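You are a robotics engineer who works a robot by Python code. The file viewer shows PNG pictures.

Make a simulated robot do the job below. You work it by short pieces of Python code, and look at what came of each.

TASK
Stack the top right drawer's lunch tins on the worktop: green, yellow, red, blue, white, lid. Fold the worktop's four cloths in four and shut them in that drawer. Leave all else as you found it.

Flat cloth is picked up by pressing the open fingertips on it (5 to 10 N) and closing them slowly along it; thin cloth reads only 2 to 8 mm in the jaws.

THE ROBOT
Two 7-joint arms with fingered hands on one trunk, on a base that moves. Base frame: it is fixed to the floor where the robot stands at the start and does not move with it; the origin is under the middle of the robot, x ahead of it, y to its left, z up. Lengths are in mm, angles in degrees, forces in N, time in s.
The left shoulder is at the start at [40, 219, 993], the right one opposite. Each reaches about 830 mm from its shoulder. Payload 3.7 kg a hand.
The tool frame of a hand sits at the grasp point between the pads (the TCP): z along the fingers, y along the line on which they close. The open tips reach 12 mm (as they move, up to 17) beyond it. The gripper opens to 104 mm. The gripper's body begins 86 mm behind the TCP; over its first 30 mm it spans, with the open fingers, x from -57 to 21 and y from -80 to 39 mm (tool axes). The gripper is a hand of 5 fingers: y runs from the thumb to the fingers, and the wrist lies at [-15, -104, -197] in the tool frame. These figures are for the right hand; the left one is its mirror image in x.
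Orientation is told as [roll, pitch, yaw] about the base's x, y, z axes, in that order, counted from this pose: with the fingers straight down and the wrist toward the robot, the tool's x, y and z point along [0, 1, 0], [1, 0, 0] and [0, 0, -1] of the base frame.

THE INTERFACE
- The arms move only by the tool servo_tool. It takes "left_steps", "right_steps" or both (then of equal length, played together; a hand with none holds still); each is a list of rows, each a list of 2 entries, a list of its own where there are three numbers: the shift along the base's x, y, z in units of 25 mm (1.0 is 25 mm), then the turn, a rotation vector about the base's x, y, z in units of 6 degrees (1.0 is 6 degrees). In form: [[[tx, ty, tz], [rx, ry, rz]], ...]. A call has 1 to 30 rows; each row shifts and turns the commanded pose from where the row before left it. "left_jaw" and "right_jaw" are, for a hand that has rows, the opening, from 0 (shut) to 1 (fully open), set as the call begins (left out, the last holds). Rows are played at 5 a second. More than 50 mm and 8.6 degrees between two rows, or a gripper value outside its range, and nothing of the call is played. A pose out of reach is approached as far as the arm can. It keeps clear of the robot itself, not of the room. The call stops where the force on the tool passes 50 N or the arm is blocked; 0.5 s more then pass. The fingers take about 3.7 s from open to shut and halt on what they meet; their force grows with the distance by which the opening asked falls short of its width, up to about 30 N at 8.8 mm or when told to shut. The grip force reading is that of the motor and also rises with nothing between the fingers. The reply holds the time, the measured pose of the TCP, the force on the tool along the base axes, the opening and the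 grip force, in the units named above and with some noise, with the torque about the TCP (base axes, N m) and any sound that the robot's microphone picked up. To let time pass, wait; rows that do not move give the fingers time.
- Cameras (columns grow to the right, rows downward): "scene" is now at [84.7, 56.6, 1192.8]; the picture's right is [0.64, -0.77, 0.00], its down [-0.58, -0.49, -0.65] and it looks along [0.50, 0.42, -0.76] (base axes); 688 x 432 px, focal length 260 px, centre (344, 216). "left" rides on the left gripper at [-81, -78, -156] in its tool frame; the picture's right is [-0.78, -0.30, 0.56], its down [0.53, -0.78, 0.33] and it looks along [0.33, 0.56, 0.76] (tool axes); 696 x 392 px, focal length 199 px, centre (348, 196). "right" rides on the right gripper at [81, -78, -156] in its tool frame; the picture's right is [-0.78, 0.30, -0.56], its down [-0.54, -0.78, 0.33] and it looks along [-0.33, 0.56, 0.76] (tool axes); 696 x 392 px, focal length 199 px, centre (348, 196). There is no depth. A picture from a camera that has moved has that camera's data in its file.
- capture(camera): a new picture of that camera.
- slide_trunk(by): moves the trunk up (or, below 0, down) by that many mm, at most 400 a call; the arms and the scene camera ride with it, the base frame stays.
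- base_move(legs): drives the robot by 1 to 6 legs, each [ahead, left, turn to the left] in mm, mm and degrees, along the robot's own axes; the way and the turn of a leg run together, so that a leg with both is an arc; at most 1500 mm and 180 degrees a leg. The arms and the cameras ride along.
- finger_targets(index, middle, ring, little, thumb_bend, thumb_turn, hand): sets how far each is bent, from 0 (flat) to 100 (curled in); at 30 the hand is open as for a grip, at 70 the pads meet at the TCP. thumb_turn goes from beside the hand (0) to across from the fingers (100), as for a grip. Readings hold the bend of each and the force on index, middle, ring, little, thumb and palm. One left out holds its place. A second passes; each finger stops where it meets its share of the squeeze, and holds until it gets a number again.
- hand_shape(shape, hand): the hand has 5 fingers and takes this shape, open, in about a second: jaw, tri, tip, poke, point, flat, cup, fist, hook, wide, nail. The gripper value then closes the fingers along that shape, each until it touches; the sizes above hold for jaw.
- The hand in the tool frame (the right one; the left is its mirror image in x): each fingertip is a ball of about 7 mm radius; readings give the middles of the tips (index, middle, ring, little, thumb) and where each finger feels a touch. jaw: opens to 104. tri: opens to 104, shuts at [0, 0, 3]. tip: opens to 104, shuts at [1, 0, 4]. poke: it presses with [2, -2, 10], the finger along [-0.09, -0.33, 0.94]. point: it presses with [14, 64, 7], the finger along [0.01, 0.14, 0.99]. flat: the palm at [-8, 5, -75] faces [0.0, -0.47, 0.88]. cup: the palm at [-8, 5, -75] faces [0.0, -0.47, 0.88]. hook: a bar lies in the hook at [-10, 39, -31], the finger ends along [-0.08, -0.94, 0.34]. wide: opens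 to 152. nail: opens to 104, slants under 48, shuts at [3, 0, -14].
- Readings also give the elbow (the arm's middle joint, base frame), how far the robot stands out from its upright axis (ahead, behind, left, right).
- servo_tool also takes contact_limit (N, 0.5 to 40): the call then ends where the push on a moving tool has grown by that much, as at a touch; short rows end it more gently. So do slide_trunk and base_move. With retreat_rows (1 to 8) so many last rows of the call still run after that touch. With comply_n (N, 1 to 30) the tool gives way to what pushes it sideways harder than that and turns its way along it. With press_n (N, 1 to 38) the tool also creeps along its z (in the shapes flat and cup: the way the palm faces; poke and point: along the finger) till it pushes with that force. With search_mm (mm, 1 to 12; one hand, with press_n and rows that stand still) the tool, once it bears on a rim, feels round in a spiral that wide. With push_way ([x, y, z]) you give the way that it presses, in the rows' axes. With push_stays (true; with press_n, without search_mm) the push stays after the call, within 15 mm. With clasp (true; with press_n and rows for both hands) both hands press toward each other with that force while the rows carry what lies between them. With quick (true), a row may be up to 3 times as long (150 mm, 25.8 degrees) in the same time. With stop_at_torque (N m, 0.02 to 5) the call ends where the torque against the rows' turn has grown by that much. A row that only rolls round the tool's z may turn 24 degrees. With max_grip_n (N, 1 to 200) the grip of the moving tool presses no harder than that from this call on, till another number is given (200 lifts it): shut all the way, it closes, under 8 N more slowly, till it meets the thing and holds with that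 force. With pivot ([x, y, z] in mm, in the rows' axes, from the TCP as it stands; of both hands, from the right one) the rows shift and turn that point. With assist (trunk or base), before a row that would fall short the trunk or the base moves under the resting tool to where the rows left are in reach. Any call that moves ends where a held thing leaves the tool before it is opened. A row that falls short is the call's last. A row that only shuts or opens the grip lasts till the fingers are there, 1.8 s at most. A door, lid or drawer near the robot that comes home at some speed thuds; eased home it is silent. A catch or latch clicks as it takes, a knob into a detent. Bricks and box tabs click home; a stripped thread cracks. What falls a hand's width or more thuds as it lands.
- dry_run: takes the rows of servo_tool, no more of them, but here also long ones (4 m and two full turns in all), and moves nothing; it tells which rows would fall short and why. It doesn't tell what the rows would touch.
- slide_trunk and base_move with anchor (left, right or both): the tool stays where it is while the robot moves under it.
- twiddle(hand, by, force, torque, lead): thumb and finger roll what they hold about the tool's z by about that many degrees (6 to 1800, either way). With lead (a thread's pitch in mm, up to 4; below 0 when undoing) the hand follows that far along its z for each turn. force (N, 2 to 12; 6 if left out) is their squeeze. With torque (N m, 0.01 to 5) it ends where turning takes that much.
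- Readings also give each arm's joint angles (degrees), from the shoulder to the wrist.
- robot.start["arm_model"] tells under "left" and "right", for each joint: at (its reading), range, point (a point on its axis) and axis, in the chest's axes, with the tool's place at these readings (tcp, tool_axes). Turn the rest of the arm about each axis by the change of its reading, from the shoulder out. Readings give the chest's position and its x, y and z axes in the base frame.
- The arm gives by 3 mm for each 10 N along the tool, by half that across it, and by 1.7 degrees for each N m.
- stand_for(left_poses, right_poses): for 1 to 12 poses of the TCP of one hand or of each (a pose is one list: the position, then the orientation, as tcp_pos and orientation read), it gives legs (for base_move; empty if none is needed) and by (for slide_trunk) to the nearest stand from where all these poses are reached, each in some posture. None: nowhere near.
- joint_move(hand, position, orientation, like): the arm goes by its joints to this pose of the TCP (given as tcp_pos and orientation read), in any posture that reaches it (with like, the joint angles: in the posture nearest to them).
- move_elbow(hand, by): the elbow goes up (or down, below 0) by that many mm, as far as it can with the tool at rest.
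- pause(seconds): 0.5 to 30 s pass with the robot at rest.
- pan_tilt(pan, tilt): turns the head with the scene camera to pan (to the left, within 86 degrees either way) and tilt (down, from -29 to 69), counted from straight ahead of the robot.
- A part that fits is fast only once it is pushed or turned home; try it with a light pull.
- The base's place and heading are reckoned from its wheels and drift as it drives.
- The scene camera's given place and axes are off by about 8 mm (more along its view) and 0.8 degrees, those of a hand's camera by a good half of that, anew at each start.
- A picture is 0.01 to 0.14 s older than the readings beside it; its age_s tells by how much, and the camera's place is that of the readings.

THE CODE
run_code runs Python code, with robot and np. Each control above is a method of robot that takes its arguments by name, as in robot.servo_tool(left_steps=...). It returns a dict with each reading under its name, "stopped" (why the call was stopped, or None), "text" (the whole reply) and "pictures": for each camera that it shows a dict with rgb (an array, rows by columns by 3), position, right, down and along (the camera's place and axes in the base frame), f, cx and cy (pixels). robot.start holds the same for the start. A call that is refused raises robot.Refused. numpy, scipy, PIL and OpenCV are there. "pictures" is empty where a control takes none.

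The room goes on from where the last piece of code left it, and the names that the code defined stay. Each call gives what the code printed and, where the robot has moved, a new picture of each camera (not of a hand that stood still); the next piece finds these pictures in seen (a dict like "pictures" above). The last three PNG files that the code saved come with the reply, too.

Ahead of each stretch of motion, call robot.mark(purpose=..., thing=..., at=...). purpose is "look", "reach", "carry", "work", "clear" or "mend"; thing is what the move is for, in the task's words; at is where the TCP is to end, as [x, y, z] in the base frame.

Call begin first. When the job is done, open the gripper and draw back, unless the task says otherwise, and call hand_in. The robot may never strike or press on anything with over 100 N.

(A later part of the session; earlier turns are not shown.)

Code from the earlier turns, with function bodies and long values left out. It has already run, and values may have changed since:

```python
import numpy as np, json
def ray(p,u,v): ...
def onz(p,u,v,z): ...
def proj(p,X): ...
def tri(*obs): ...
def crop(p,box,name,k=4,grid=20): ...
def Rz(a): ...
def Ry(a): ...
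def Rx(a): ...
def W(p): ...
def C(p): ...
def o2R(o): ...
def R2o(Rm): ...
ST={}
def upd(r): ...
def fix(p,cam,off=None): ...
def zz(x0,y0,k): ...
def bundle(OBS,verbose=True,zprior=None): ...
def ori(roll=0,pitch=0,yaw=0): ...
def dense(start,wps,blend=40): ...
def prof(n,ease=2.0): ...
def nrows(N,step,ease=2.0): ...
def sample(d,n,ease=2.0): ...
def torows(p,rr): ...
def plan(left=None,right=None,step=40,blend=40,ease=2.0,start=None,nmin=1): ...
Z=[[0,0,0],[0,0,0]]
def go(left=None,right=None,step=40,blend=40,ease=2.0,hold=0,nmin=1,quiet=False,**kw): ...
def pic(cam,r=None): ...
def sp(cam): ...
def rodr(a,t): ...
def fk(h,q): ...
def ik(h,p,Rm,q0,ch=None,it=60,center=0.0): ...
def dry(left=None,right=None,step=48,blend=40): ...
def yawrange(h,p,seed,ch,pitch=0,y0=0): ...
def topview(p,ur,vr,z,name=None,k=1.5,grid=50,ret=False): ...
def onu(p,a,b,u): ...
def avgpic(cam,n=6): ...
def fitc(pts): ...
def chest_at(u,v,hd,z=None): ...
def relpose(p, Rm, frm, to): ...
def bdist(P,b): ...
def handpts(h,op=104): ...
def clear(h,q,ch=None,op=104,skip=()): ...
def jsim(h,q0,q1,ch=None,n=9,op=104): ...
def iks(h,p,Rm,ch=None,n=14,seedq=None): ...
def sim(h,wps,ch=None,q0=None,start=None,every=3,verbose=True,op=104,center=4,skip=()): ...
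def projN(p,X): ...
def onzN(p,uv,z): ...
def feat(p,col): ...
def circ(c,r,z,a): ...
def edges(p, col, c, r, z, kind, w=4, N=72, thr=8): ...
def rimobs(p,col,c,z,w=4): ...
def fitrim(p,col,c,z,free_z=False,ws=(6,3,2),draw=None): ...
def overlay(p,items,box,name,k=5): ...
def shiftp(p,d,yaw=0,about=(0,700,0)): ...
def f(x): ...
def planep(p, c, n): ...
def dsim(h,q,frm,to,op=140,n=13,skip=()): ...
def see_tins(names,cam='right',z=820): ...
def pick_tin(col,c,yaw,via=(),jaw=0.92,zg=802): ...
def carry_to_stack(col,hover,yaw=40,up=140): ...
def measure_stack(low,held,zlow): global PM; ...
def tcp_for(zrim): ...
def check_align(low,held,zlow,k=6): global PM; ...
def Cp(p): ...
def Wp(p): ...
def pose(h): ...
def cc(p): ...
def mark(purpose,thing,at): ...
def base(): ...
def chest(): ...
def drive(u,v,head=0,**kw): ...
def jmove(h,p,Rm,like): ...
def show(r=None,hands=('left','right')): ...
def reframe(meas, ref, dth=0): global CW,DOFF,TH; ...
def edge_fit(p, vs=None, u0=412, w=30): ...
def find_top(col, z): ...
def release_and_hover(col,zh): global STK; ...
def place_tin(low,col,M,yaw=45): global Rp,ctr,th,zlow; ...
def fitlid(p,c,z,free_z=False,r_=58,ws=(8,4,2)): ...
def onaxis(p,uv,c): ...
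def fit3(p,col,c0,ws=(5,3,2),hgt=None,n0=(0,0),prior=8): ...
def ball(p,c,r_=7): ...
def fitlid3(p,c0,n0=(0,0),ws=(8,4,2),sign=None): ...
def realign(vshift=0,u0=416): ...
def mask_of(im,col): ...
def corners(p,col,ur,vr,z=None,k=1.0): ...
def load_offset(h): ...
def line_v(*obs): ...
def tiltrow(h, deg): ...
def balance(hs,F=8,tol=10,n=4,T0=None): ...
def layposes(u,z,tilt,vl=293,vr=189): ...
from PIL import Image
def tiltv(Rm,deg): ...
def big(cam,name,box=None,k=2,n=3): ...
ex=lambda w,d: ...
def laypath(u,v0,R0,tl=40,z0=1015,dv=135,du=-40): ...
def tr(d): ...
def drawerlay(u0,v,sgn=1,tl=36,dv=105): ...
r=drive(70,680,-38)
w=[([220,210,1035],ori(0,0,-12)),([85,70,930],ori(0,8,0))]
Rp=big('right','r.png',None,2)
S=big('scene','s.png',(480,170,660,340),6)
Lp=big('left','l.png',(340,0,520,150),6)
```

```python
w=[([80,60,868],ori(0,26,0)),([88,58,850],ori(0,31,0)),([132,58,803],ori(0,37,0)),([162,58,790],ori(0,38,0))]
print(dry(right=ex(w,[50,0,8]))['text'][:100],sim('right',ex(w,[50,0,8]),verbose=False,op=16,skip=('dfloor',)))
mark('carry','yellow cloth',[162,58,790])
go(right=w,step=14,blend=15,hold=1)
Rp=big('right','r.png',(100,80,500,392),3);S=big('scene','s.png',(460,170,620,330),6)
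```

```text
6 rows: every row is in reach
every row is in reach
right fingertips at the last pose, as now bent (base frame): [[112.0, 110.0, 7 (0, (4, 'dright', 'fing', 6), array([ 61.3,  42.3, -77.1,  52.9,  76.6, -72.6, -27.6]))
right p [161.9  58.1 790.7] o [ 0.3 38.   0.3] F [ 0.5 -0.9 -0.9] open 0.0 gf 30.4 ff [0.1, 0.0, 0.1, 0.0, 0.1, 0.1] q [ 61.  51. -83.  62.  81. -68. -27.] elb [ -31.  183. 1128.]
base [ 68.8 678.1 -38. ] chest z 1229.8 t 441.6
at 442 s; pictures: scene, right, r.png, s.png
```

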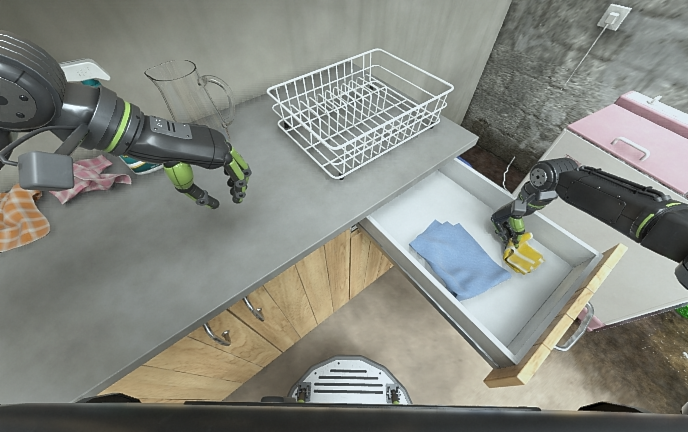

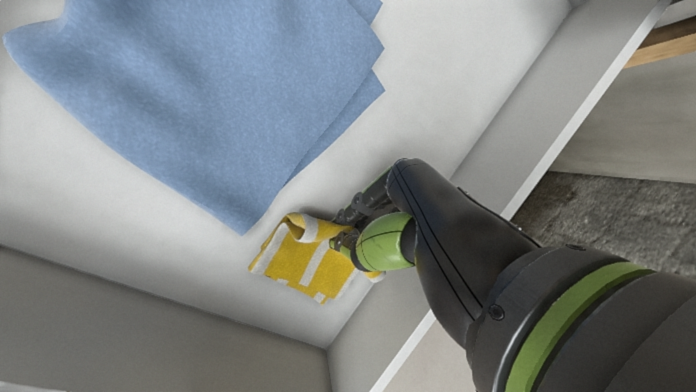

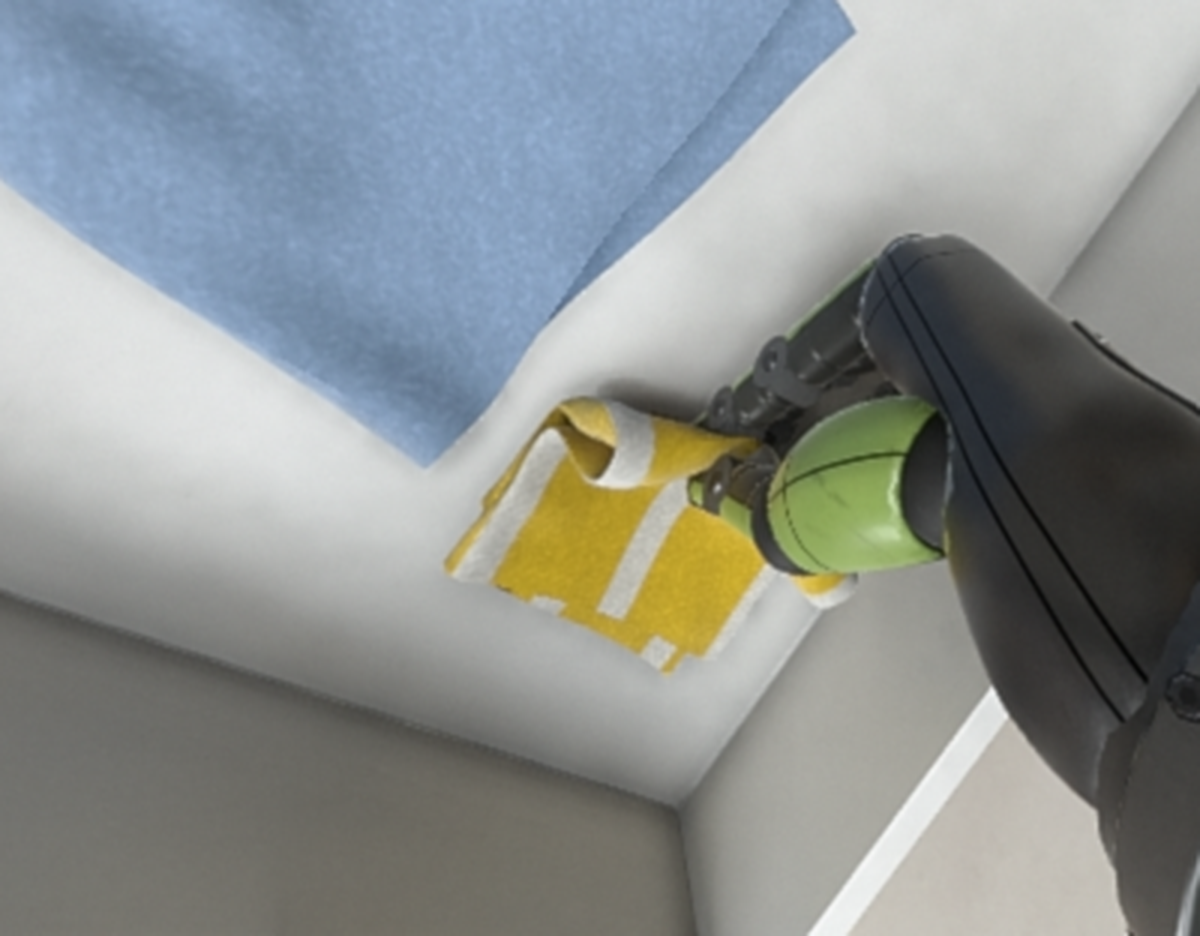

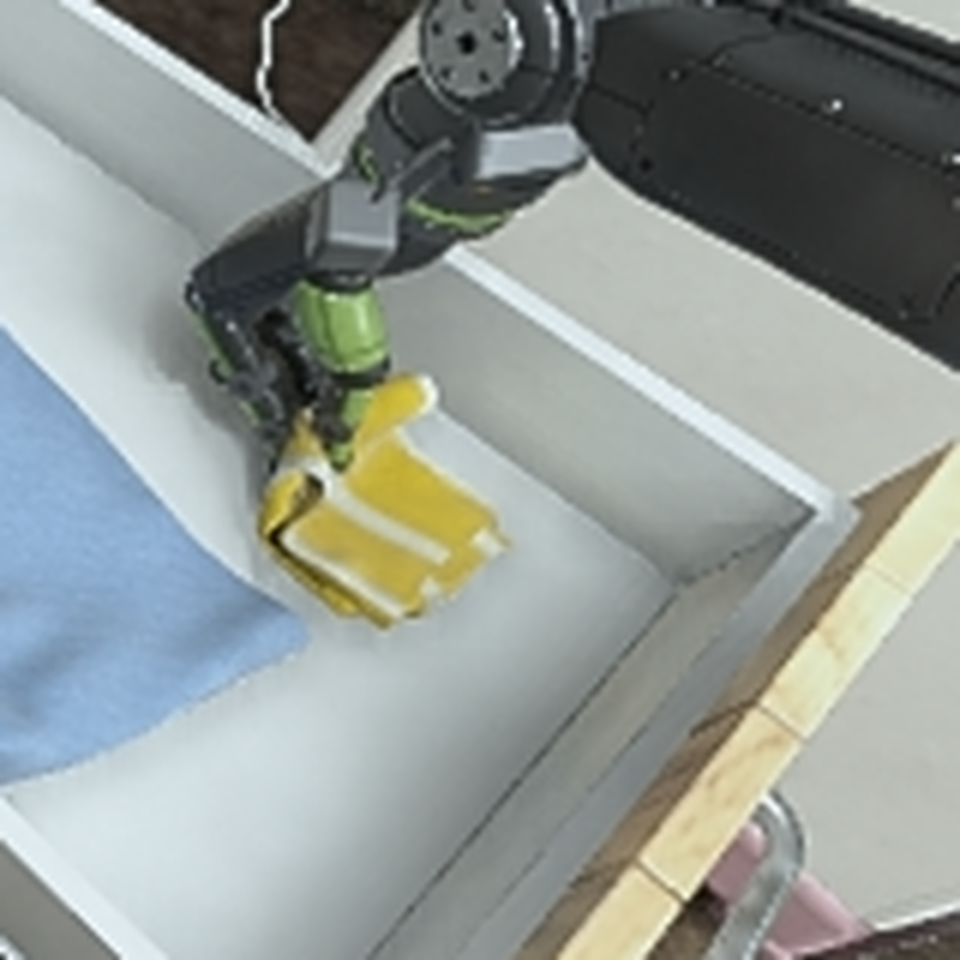

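```python
mark('clear','yellow cloth',[230,90,930])
rows=[tr([0,0,1.5]),tr([0,0,2.5]),tr([1,0,1.5]),tr([3,0,0.5]),tr([7,0,0]),tr([10,0,0]),tr([12,0,0]),tr([12,0,1]),tr([8,0,6])]
r=robot.servo_tool(right_steps=rows,right_jaw=0.19);show(r,['right'])
Rp0=big('right','r0.png',(100,80,500,392),3)
go(right=[([222,70,850],ori(0,30,0)),([200,90,900],ori(0,15,0))],step=30)
Rp=big('right','r.png',None,2);S=big('scene','s.png',(460,170,620,330),6)
```

```text
right p [214.2  57.9 803.5] o [ 0.3 38.1  0.3] F [ 0.4 -1.2 -0.9] open 22.2 gf 0.0 ff [0.0, 0.0, 0.1, 0.0, 0.0, 0.0] q [ 66.  43. -85.  53.  82. -71. -27.] elb [  17.  187. 1128.]
base [ 68.8 678.1 -38. ] chest z 1228.5 t 443.8
right p [199.3  89.5 900.1] o [-0.1 14.9  0. ] F [ 0.4 -0.3 -0.5] open 22.2 gf 0.0 ff [0.0, 0.0, 0.0, 0.0, 0.0, 0.0] q [ 63.  69. -75.  90.  88. -59. -20.] elb [-119.  182. 1174.]
base [ 68.8 678.1 -38. ] chest z 1228.5 t 445.4
at 445 s; pictures: scene, right, r0.png, r.png, s.png
```

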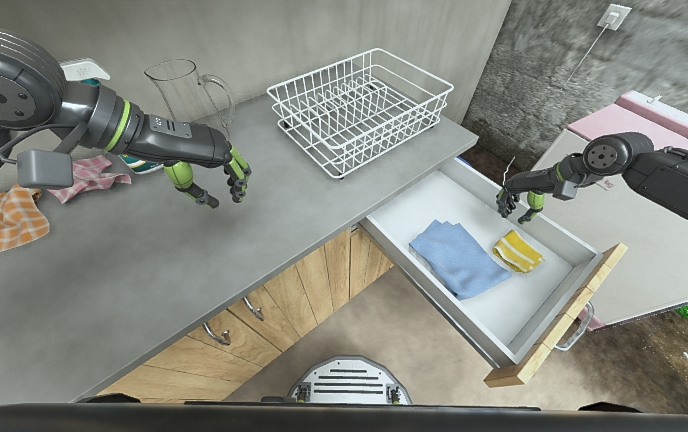

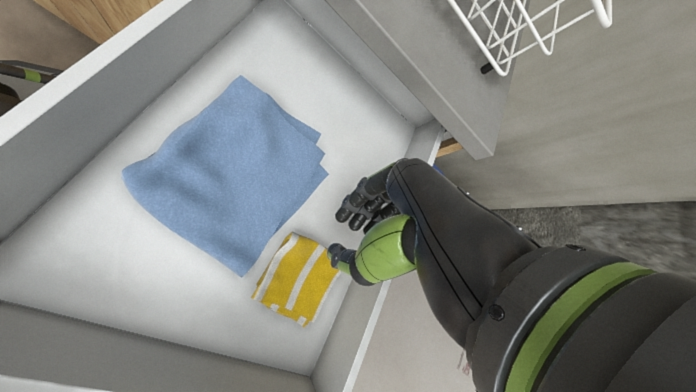

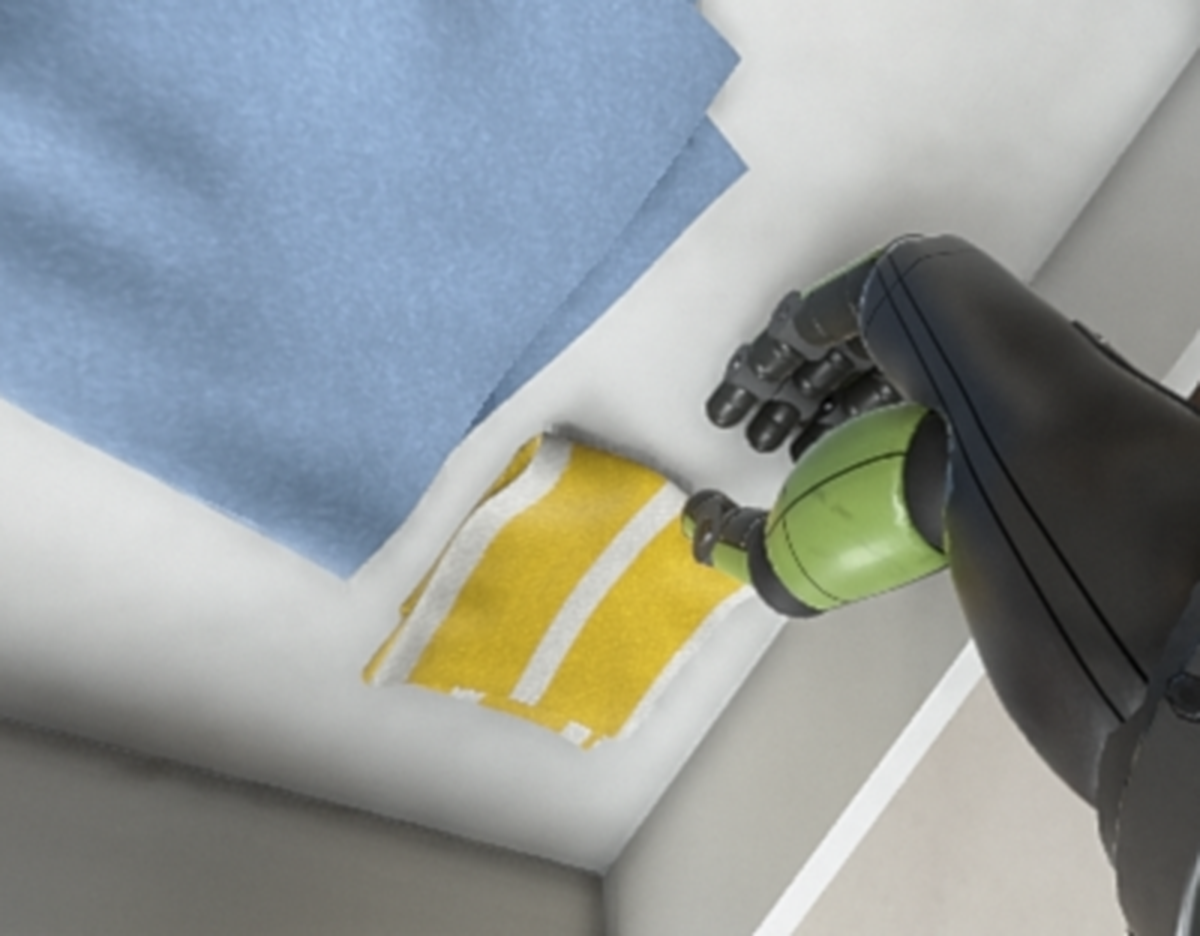

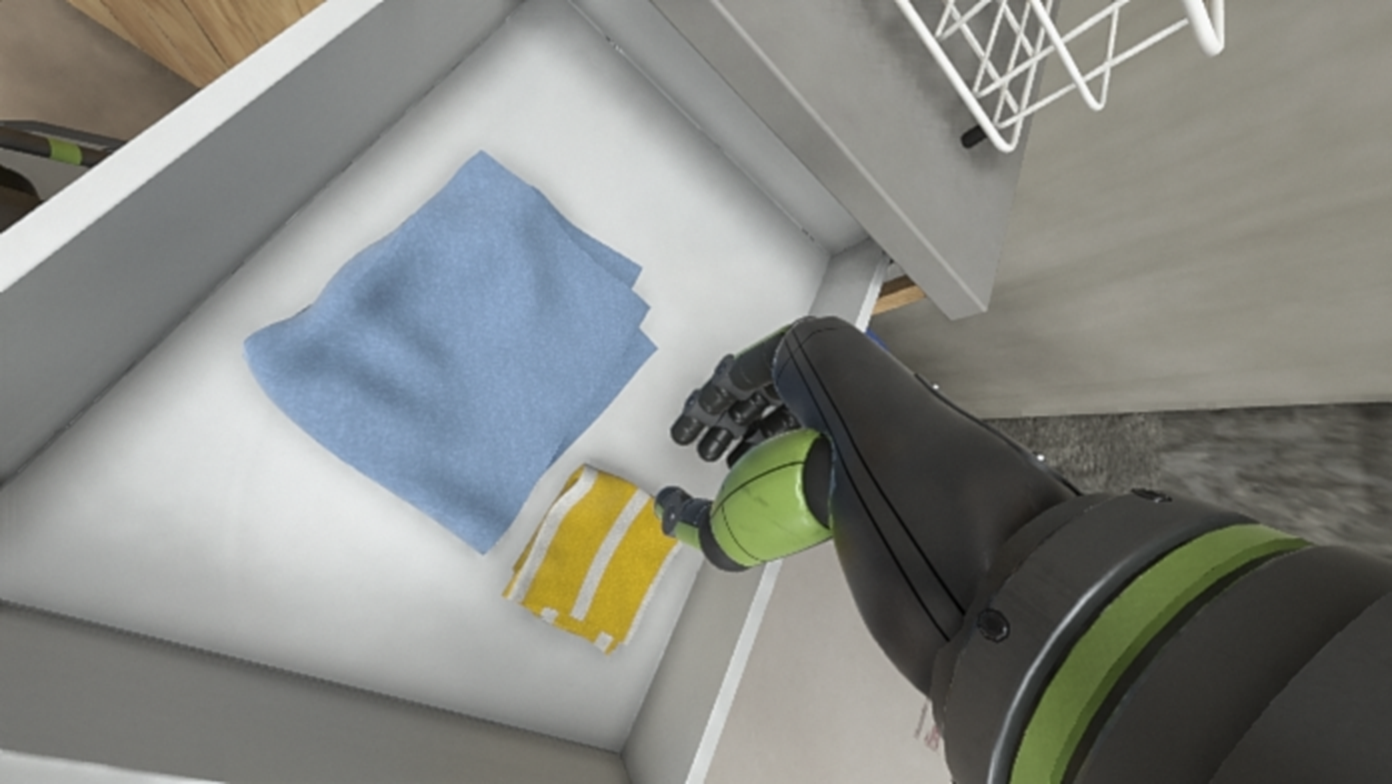

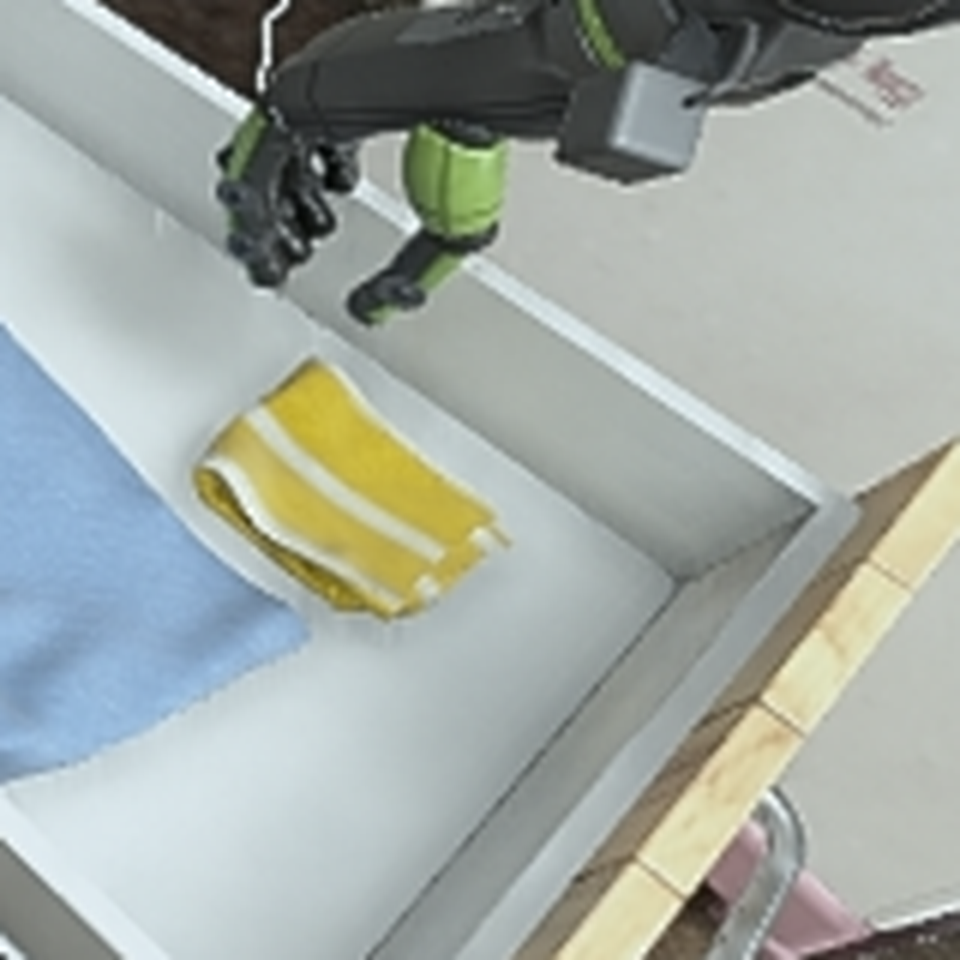

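```python
Rp=fix(avgpic('right',6),'right');S=fix(avgpic('scene',6),'scene')
topview(Rp,(230,400),(50,220),773,'tv.png',k=5,grid=25)
topview(Rp,(40,240),(-30,150),778,'tv2.png',k=5,grid=25)
for yaw in (43,38):
    Rm=ori(0,-0.2,yaw)
    w=[([290,120,870],ori(0,3,yaw-10)),([313,132,800],Rm),([313,132,781],Rm)]
    print(dry(right=w)['text'][:60],sim('right',w,verbose=False,op=56,skip=('dfloor',)))
```

```text
6 rows: every row is in reach
every row is in reach
right fingertips at the last pose, as  (0, (36, 'counter', 'fing', 8), array([ 52.8,  38.3, -64.6,  48.2, 107.7, -65.8, -89. ]))
6 rows: every row is in reach
every row is in reach
right fingertips at the last pose, as  (0, (37, 'counter', 'fing', 7), array([ 51.6,  40.5, -65. ,  52.4, 107.4, -61.5, -83.3]))
at 445 s; pictures: scene, tv.png, tv2.png
```

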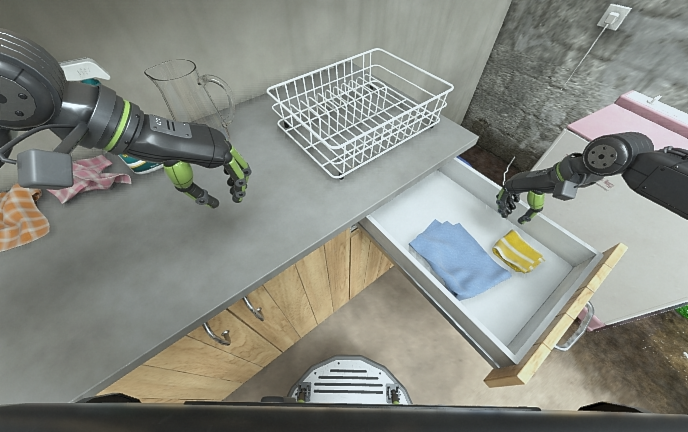

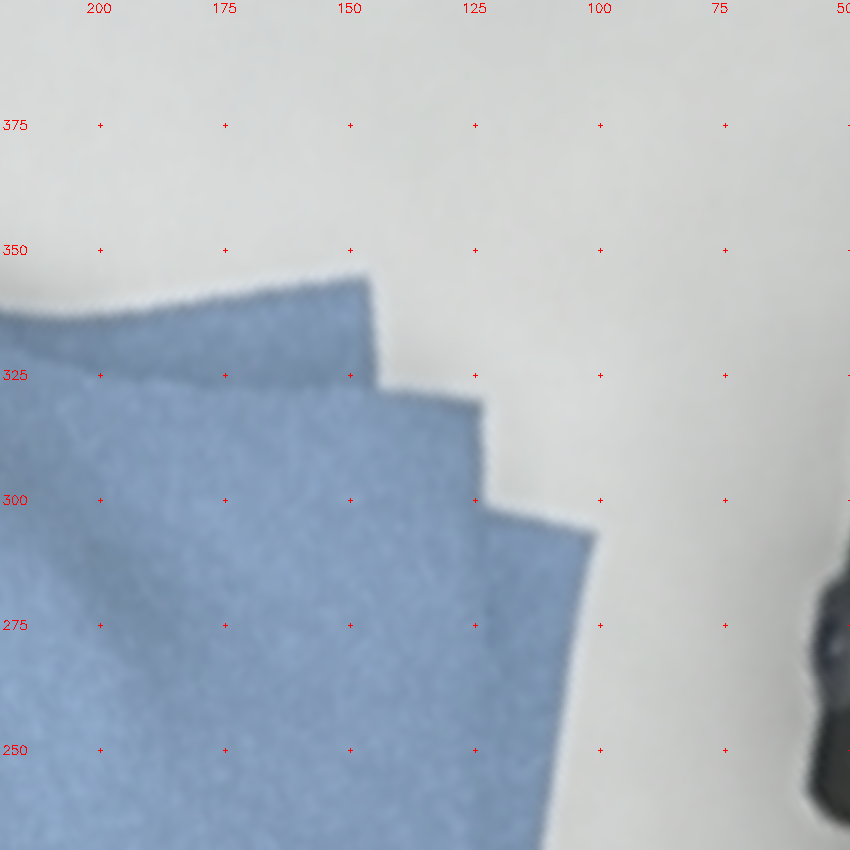

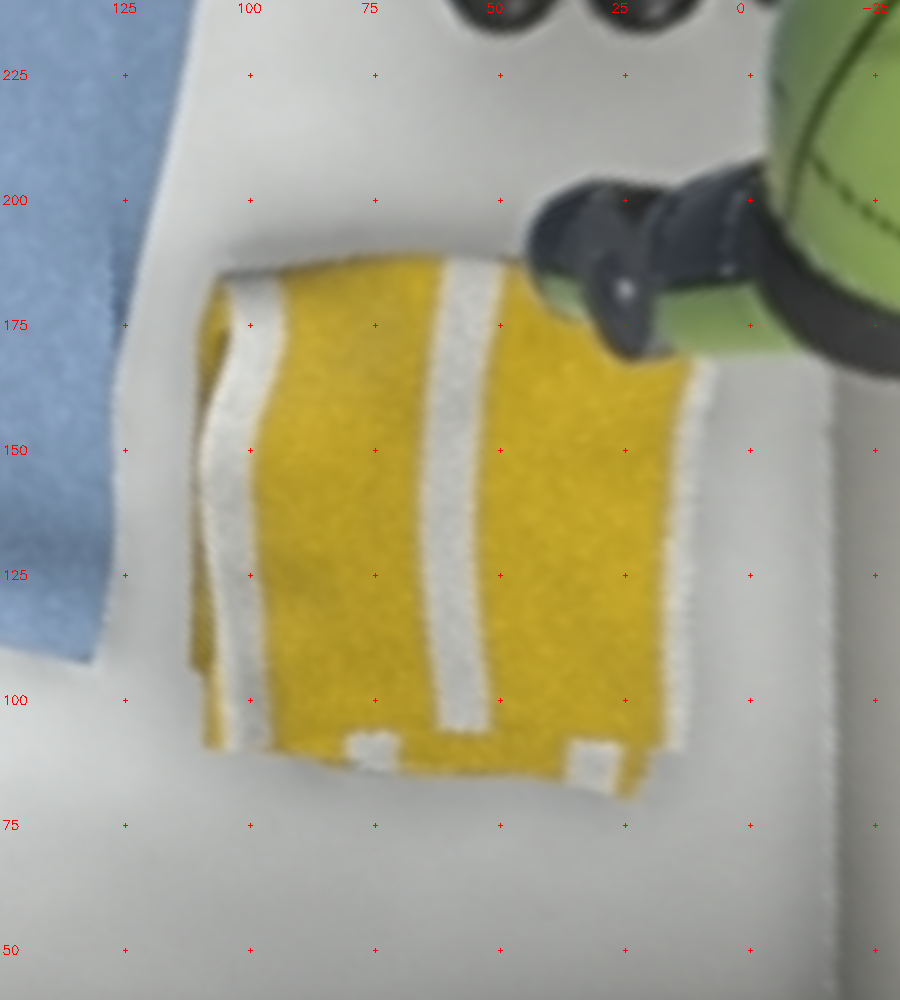

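```python
RB=ori(-4,-0.4,37)
mark('mend','blue cloth',[314,130,781])
go(right=[([295,122,850],ori(-2,3,30)),([314,130.5,797],RB)],step=30,right_jaw=0.52,hold=1)
def tips(h):
    p,Rm=pose(h);return p+np.array(ST[h+'_fingertips'])@Rm.T
print(tips('right'))
Rp=fix(avgpic('right',5),'right');topview(Rp,(230,400),(50,220),772,'tv.png',k=5,grid=25)
Image.fromarray(np.clip(Rp['rgb'],0,255).astype(np.uint8)).resize((1392,784),Image.LANCZOS).save('r.png')
```

```text
right p [314.4 130.  797. ] o [-3.7 -0.5 36.9] F [ 0.1 -0.   0.2] open 52.9 gf 0.0 ff [0.0, 0.0, 0.0, 0.0, 0.0, 0.0] q [ 53.  45. -69.  60. 109. -56. -80.] elb [ -14.  198. 1092.]
base [ 68.8 678.1 -38. ] chest z 1229.5 t 448.3
[[337.6 155.  792.5]
 [348.5 141.2 793.7]
 [359.6 128.4 799.5]
 [368.4 118.1 811.6]
 [286.8 109.2 794.1]]
at 448 s; pictures: scene, right, tv.png, r.png
```

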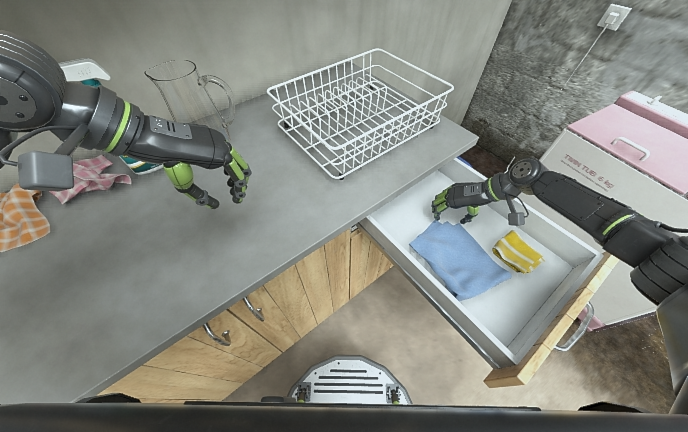

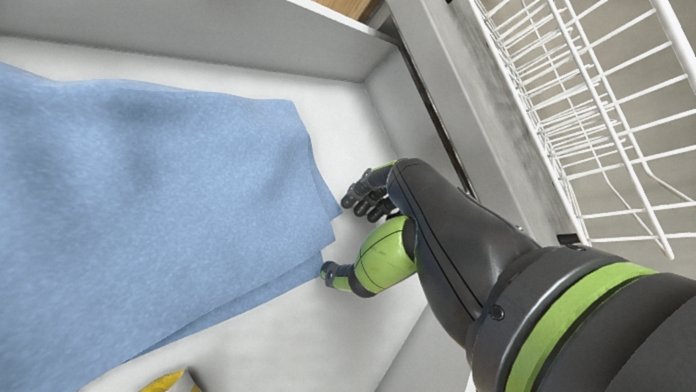

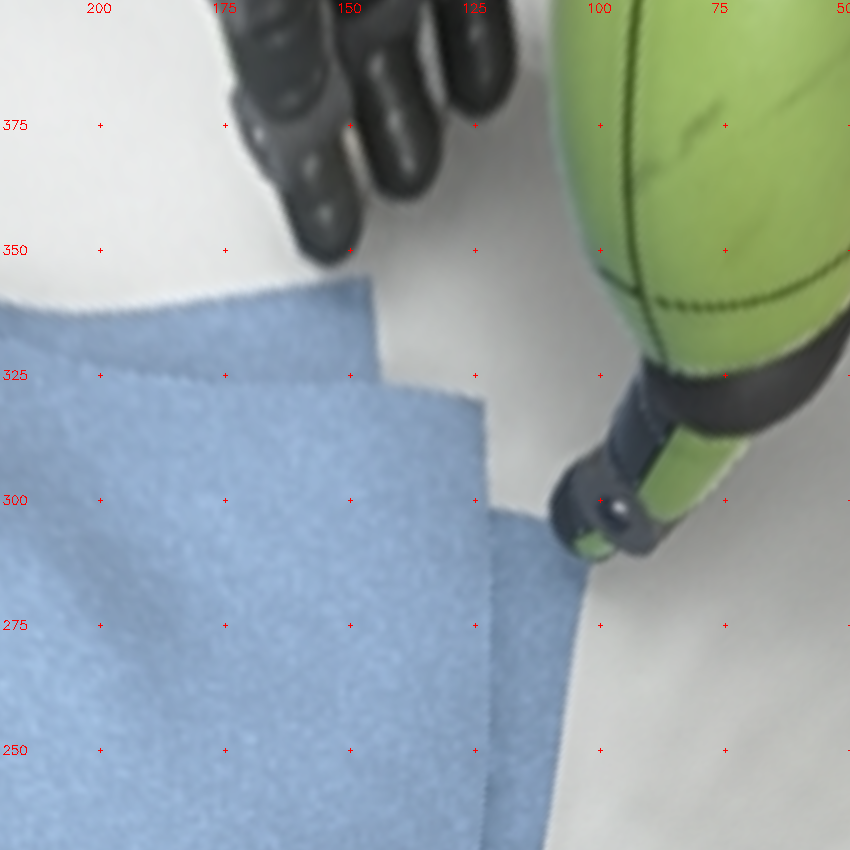

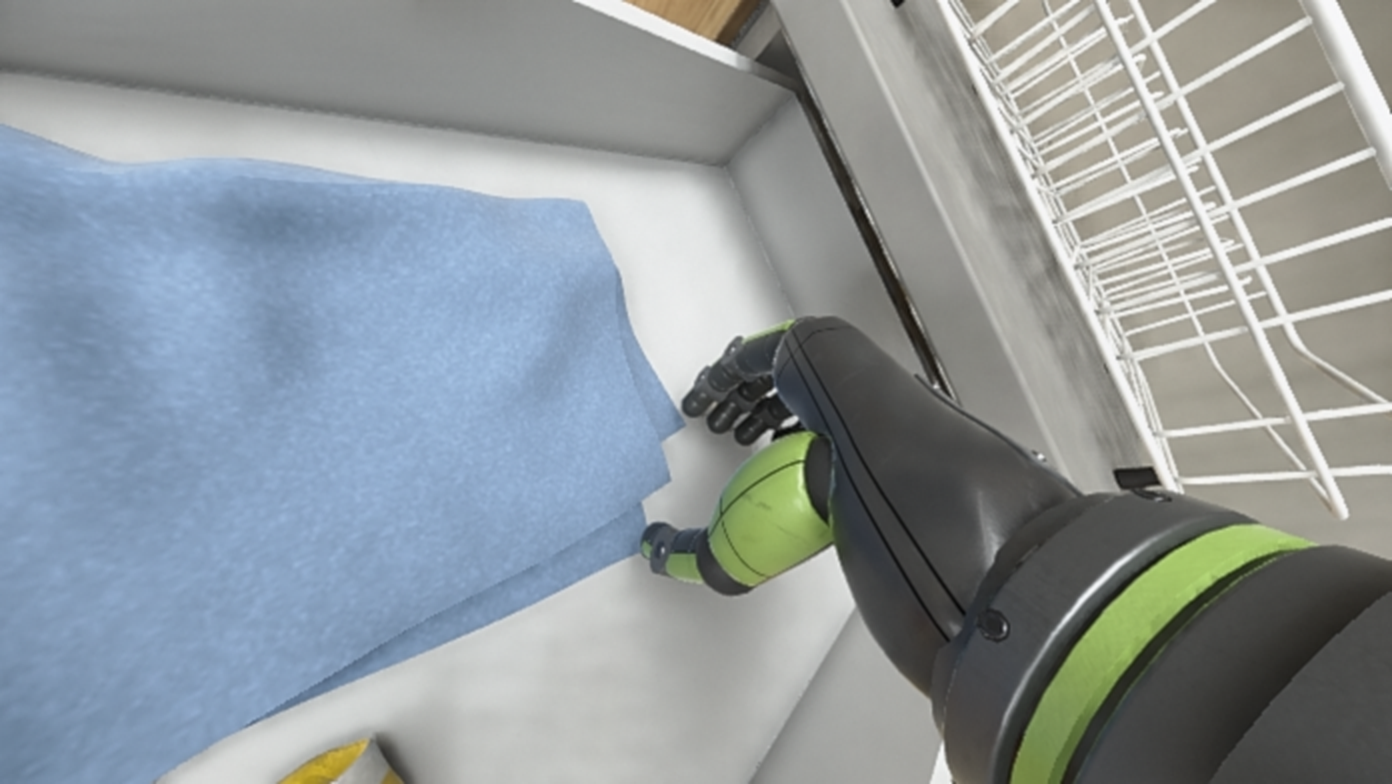

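```python
go(right=[([313.2,130.8,786],RB)],step=12,quiet=True)
r=robot.servo_tool(right_steps=[Z]*4,press_n=6);show(r,['right']);print(load_offset('right'),ST.get('right_touch'))
if abs(load_offset('right')[0])>16: balance(['right'],F=6,tol=16,n=2)
print(tips('right'),load_offset('right'))
Rp=big('right','r.png',(200,100,450,330),4)
```

```text
right p [314.  131.3 780.7] o [-4.  -0.4 36.8] F [-0.5  0.3  5.4] open 53.0 gf 0.0 ff [1.0, 0.1, 0.0, 0.1, 0.0, 0.0] q [ 51.  44. -68.  58. 109. -55. -83.] elb [ -10.  203. 1084.]
base [ 68.8 678.1 -38. ] chest z 1229.7 t 450.1
(np.float64(-1.9), np.float64(8.0)) [[10.3, 36.1, 11.9], None, None, None, None]
[[337.3 156.2 776.1]
 [348.1 142.4 777.4]
 [359.2 129.7 783.3]
 [367.9 119.4 795.4]
 [285.3 109.8 777.2]] (np.float64(-1.9), np.float64(8.0))
at 450 s; pictures: scene, right, r.png
```

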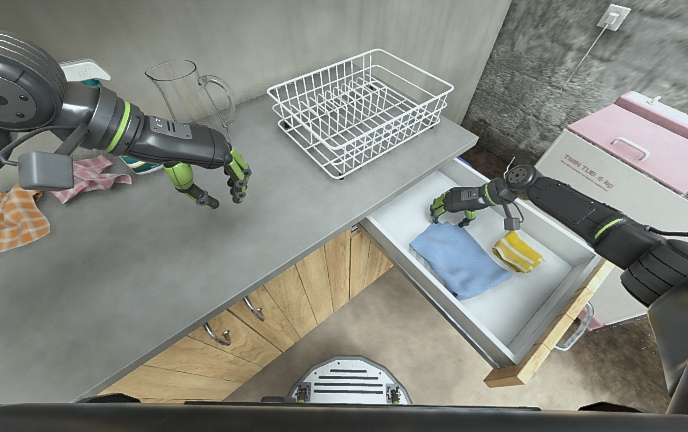

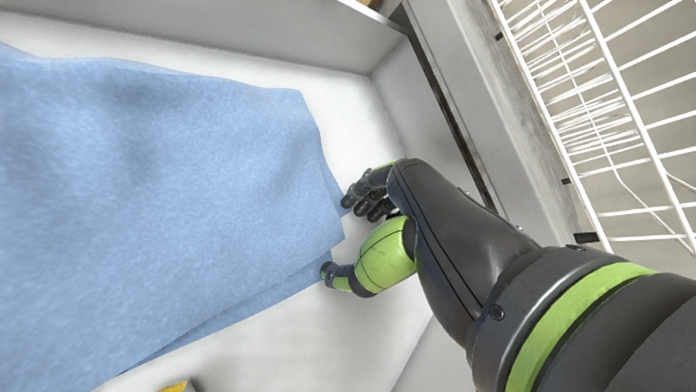

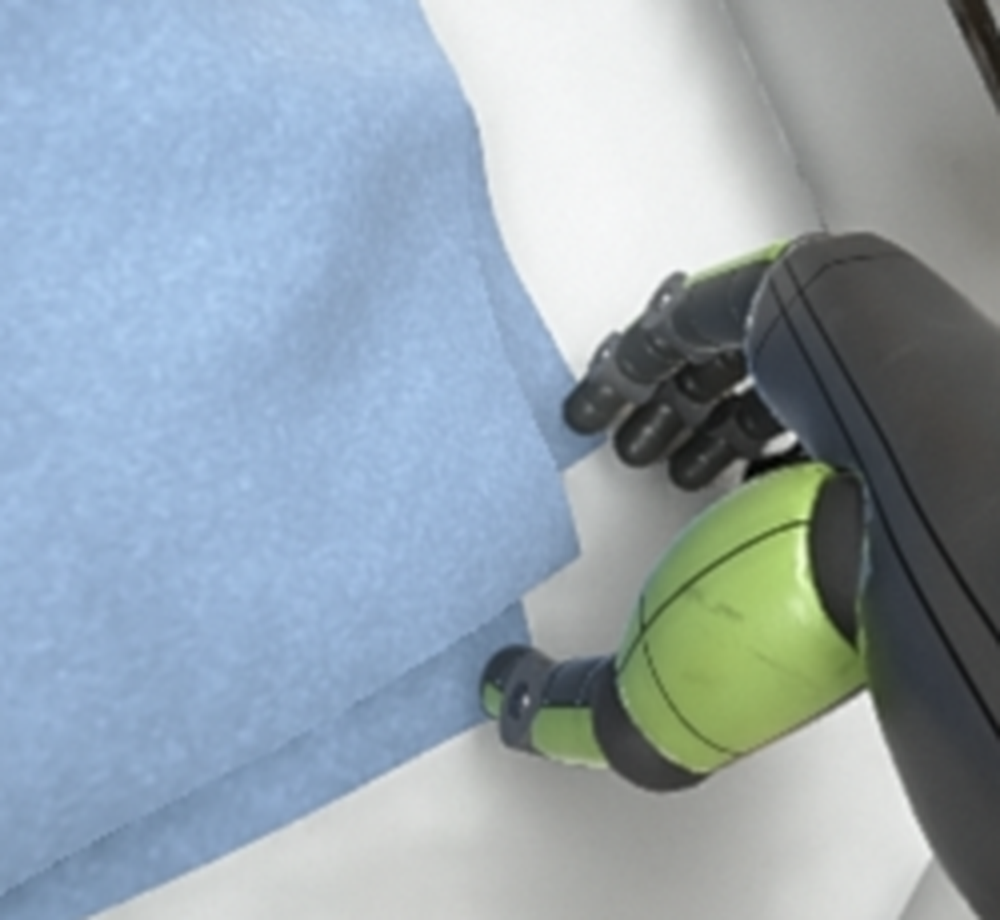

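```python
r=robot.servo_tool(right_steps=[Z]*7,press_n=6,right_jaw=0.2);show(r,['right']);print(tips('right'))
Rp=big('right','r.png',(150,60,450,350),3.5);S=big('scene','s.png',(390,180,530,310),7)
```

```text
right p [315.  131.3 780.3] o [-4.1 -0.4 36.8] F [0.5 0.4 6.6] open 10.0 gf 0.6 ff [1.3, 0.0, 0.1, 0.1, 0.0, 0.0] q [ 51.  43. -68.  58. 109. -55. -83.] elb [  -9.  203. 1084.]
base [ 68.8 678.1 -38. ] chest z 1229.7 t 452.9
[[318.3 141.  777.4]
 [329.8 128.3 777.2]
 [336.5 112.8 782. ]
 [346.1 102.  795.1]
 [306.6 125.2 778.4]]
at 453 s; pictures: scene, right, r.png, s.png
```

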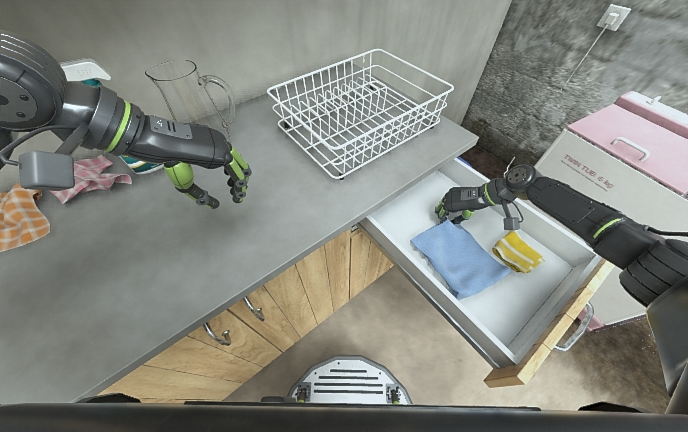

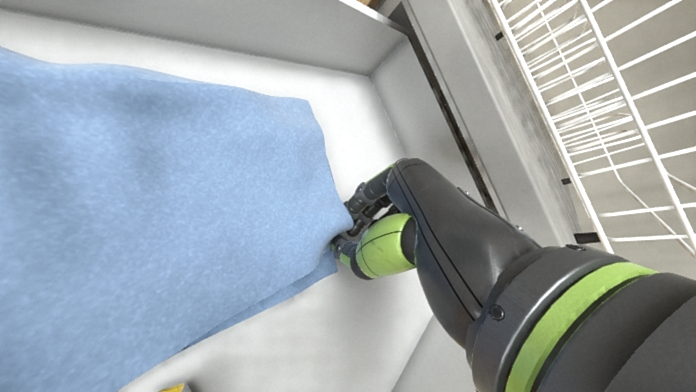

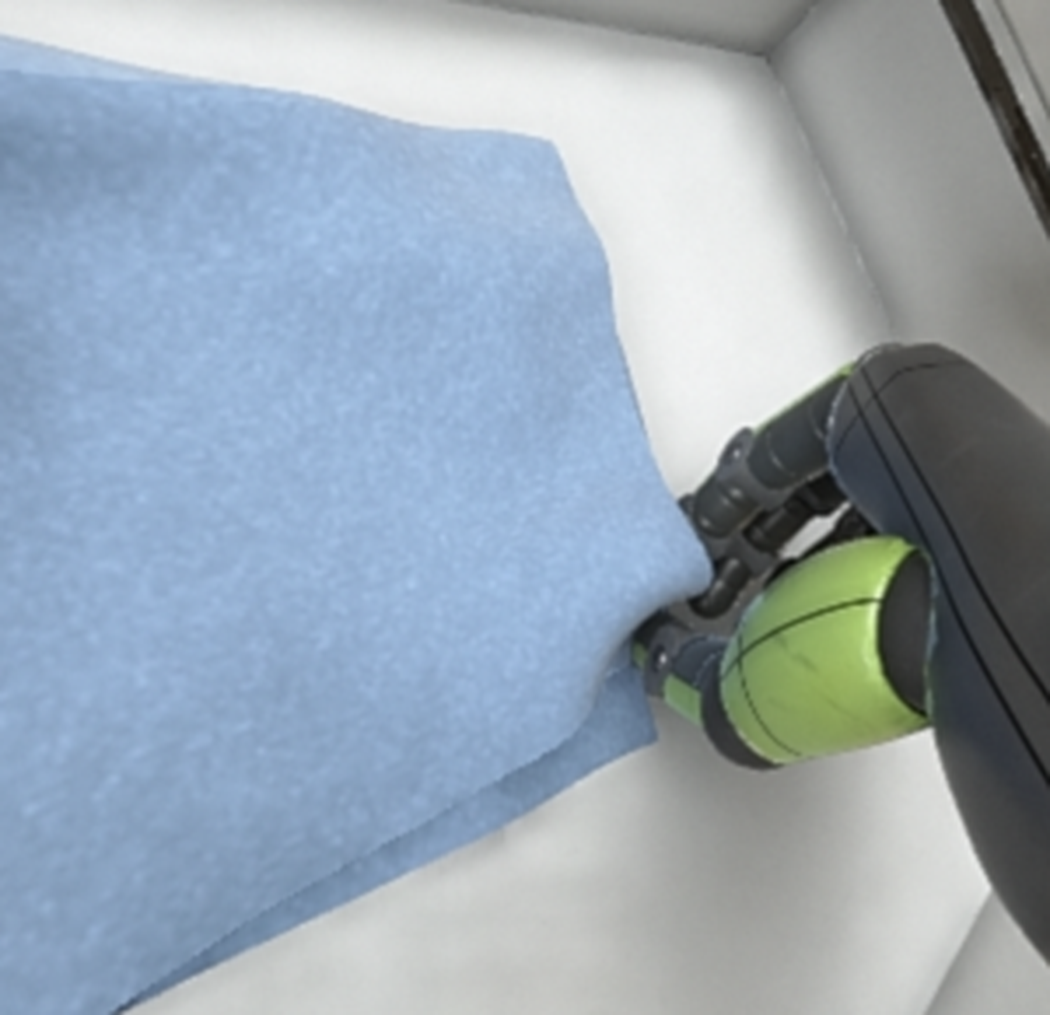

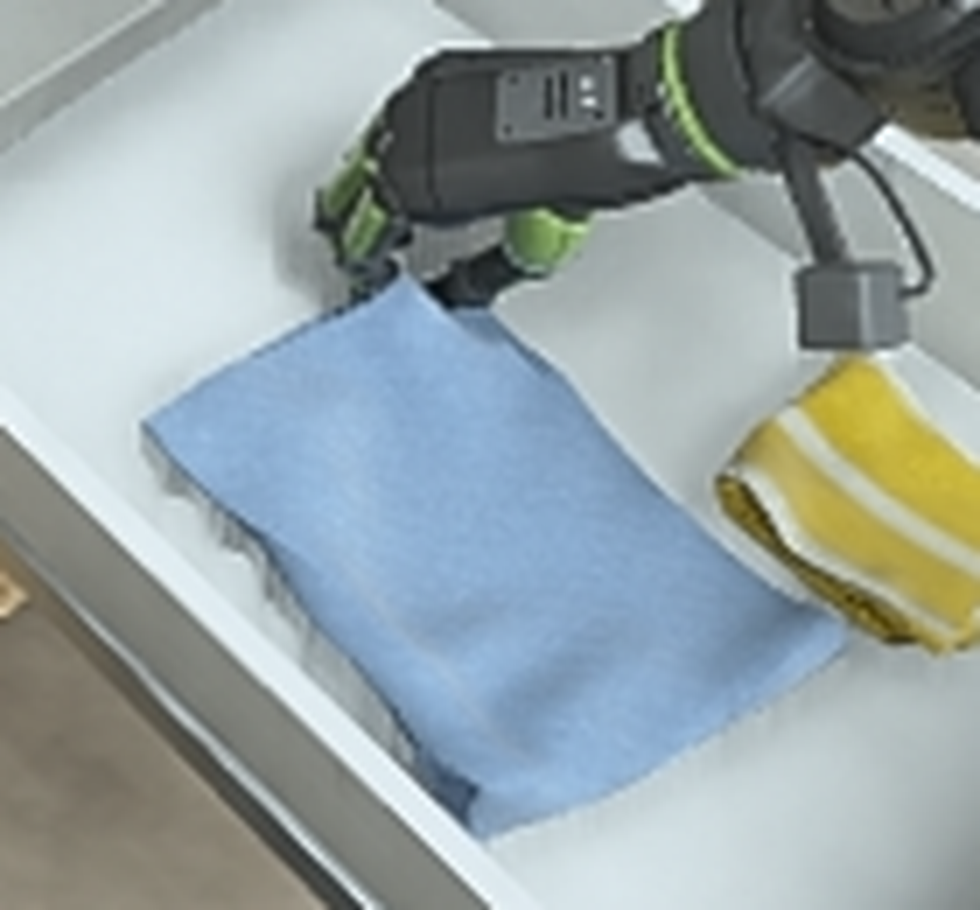

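```python
mark('clear','blue cloth',[310,110,900])
go(right=[([316,130,790],RB),([334,108,797],RB),([330,100,830],ori(0,0,30)),([305,110,890],ori(0,0,15))],step=18,blend=8)
Rp=fix(avgpic('right',5),'right');topview(Rp,(60,400),(50,330),773,'tv.png',k=3,grid=25)
Image.fromarray(np.clip(Rp['rgb'],0,255).astype(np.uint8)).resize((1392,784),Image.LANCZOS).save('r.png');S=big('scene','s.png',(390,180,530,310),7)
```

```text
* stopped in row 5 (right hand): the held thing left the tool; the commanded pose is now the measured one
right p [329.6 101.6 813.7] o [-1.7  0.1 32.8] F [ 0.2  0.  -0.1] open 21.1 gf 0.0 ff [0.0, 0.0, 0.1, 0.0, 0.1, 0.1] q [ 57.  41. -67.  50. 108. -60. -79.] elb [  15.  199. 1098.]
base [ 68.8 678.1 -38. ] chest z 1229.6 t 454.2
at 454 s; pictures: scene, right, tv.png, r.png, s.png
```

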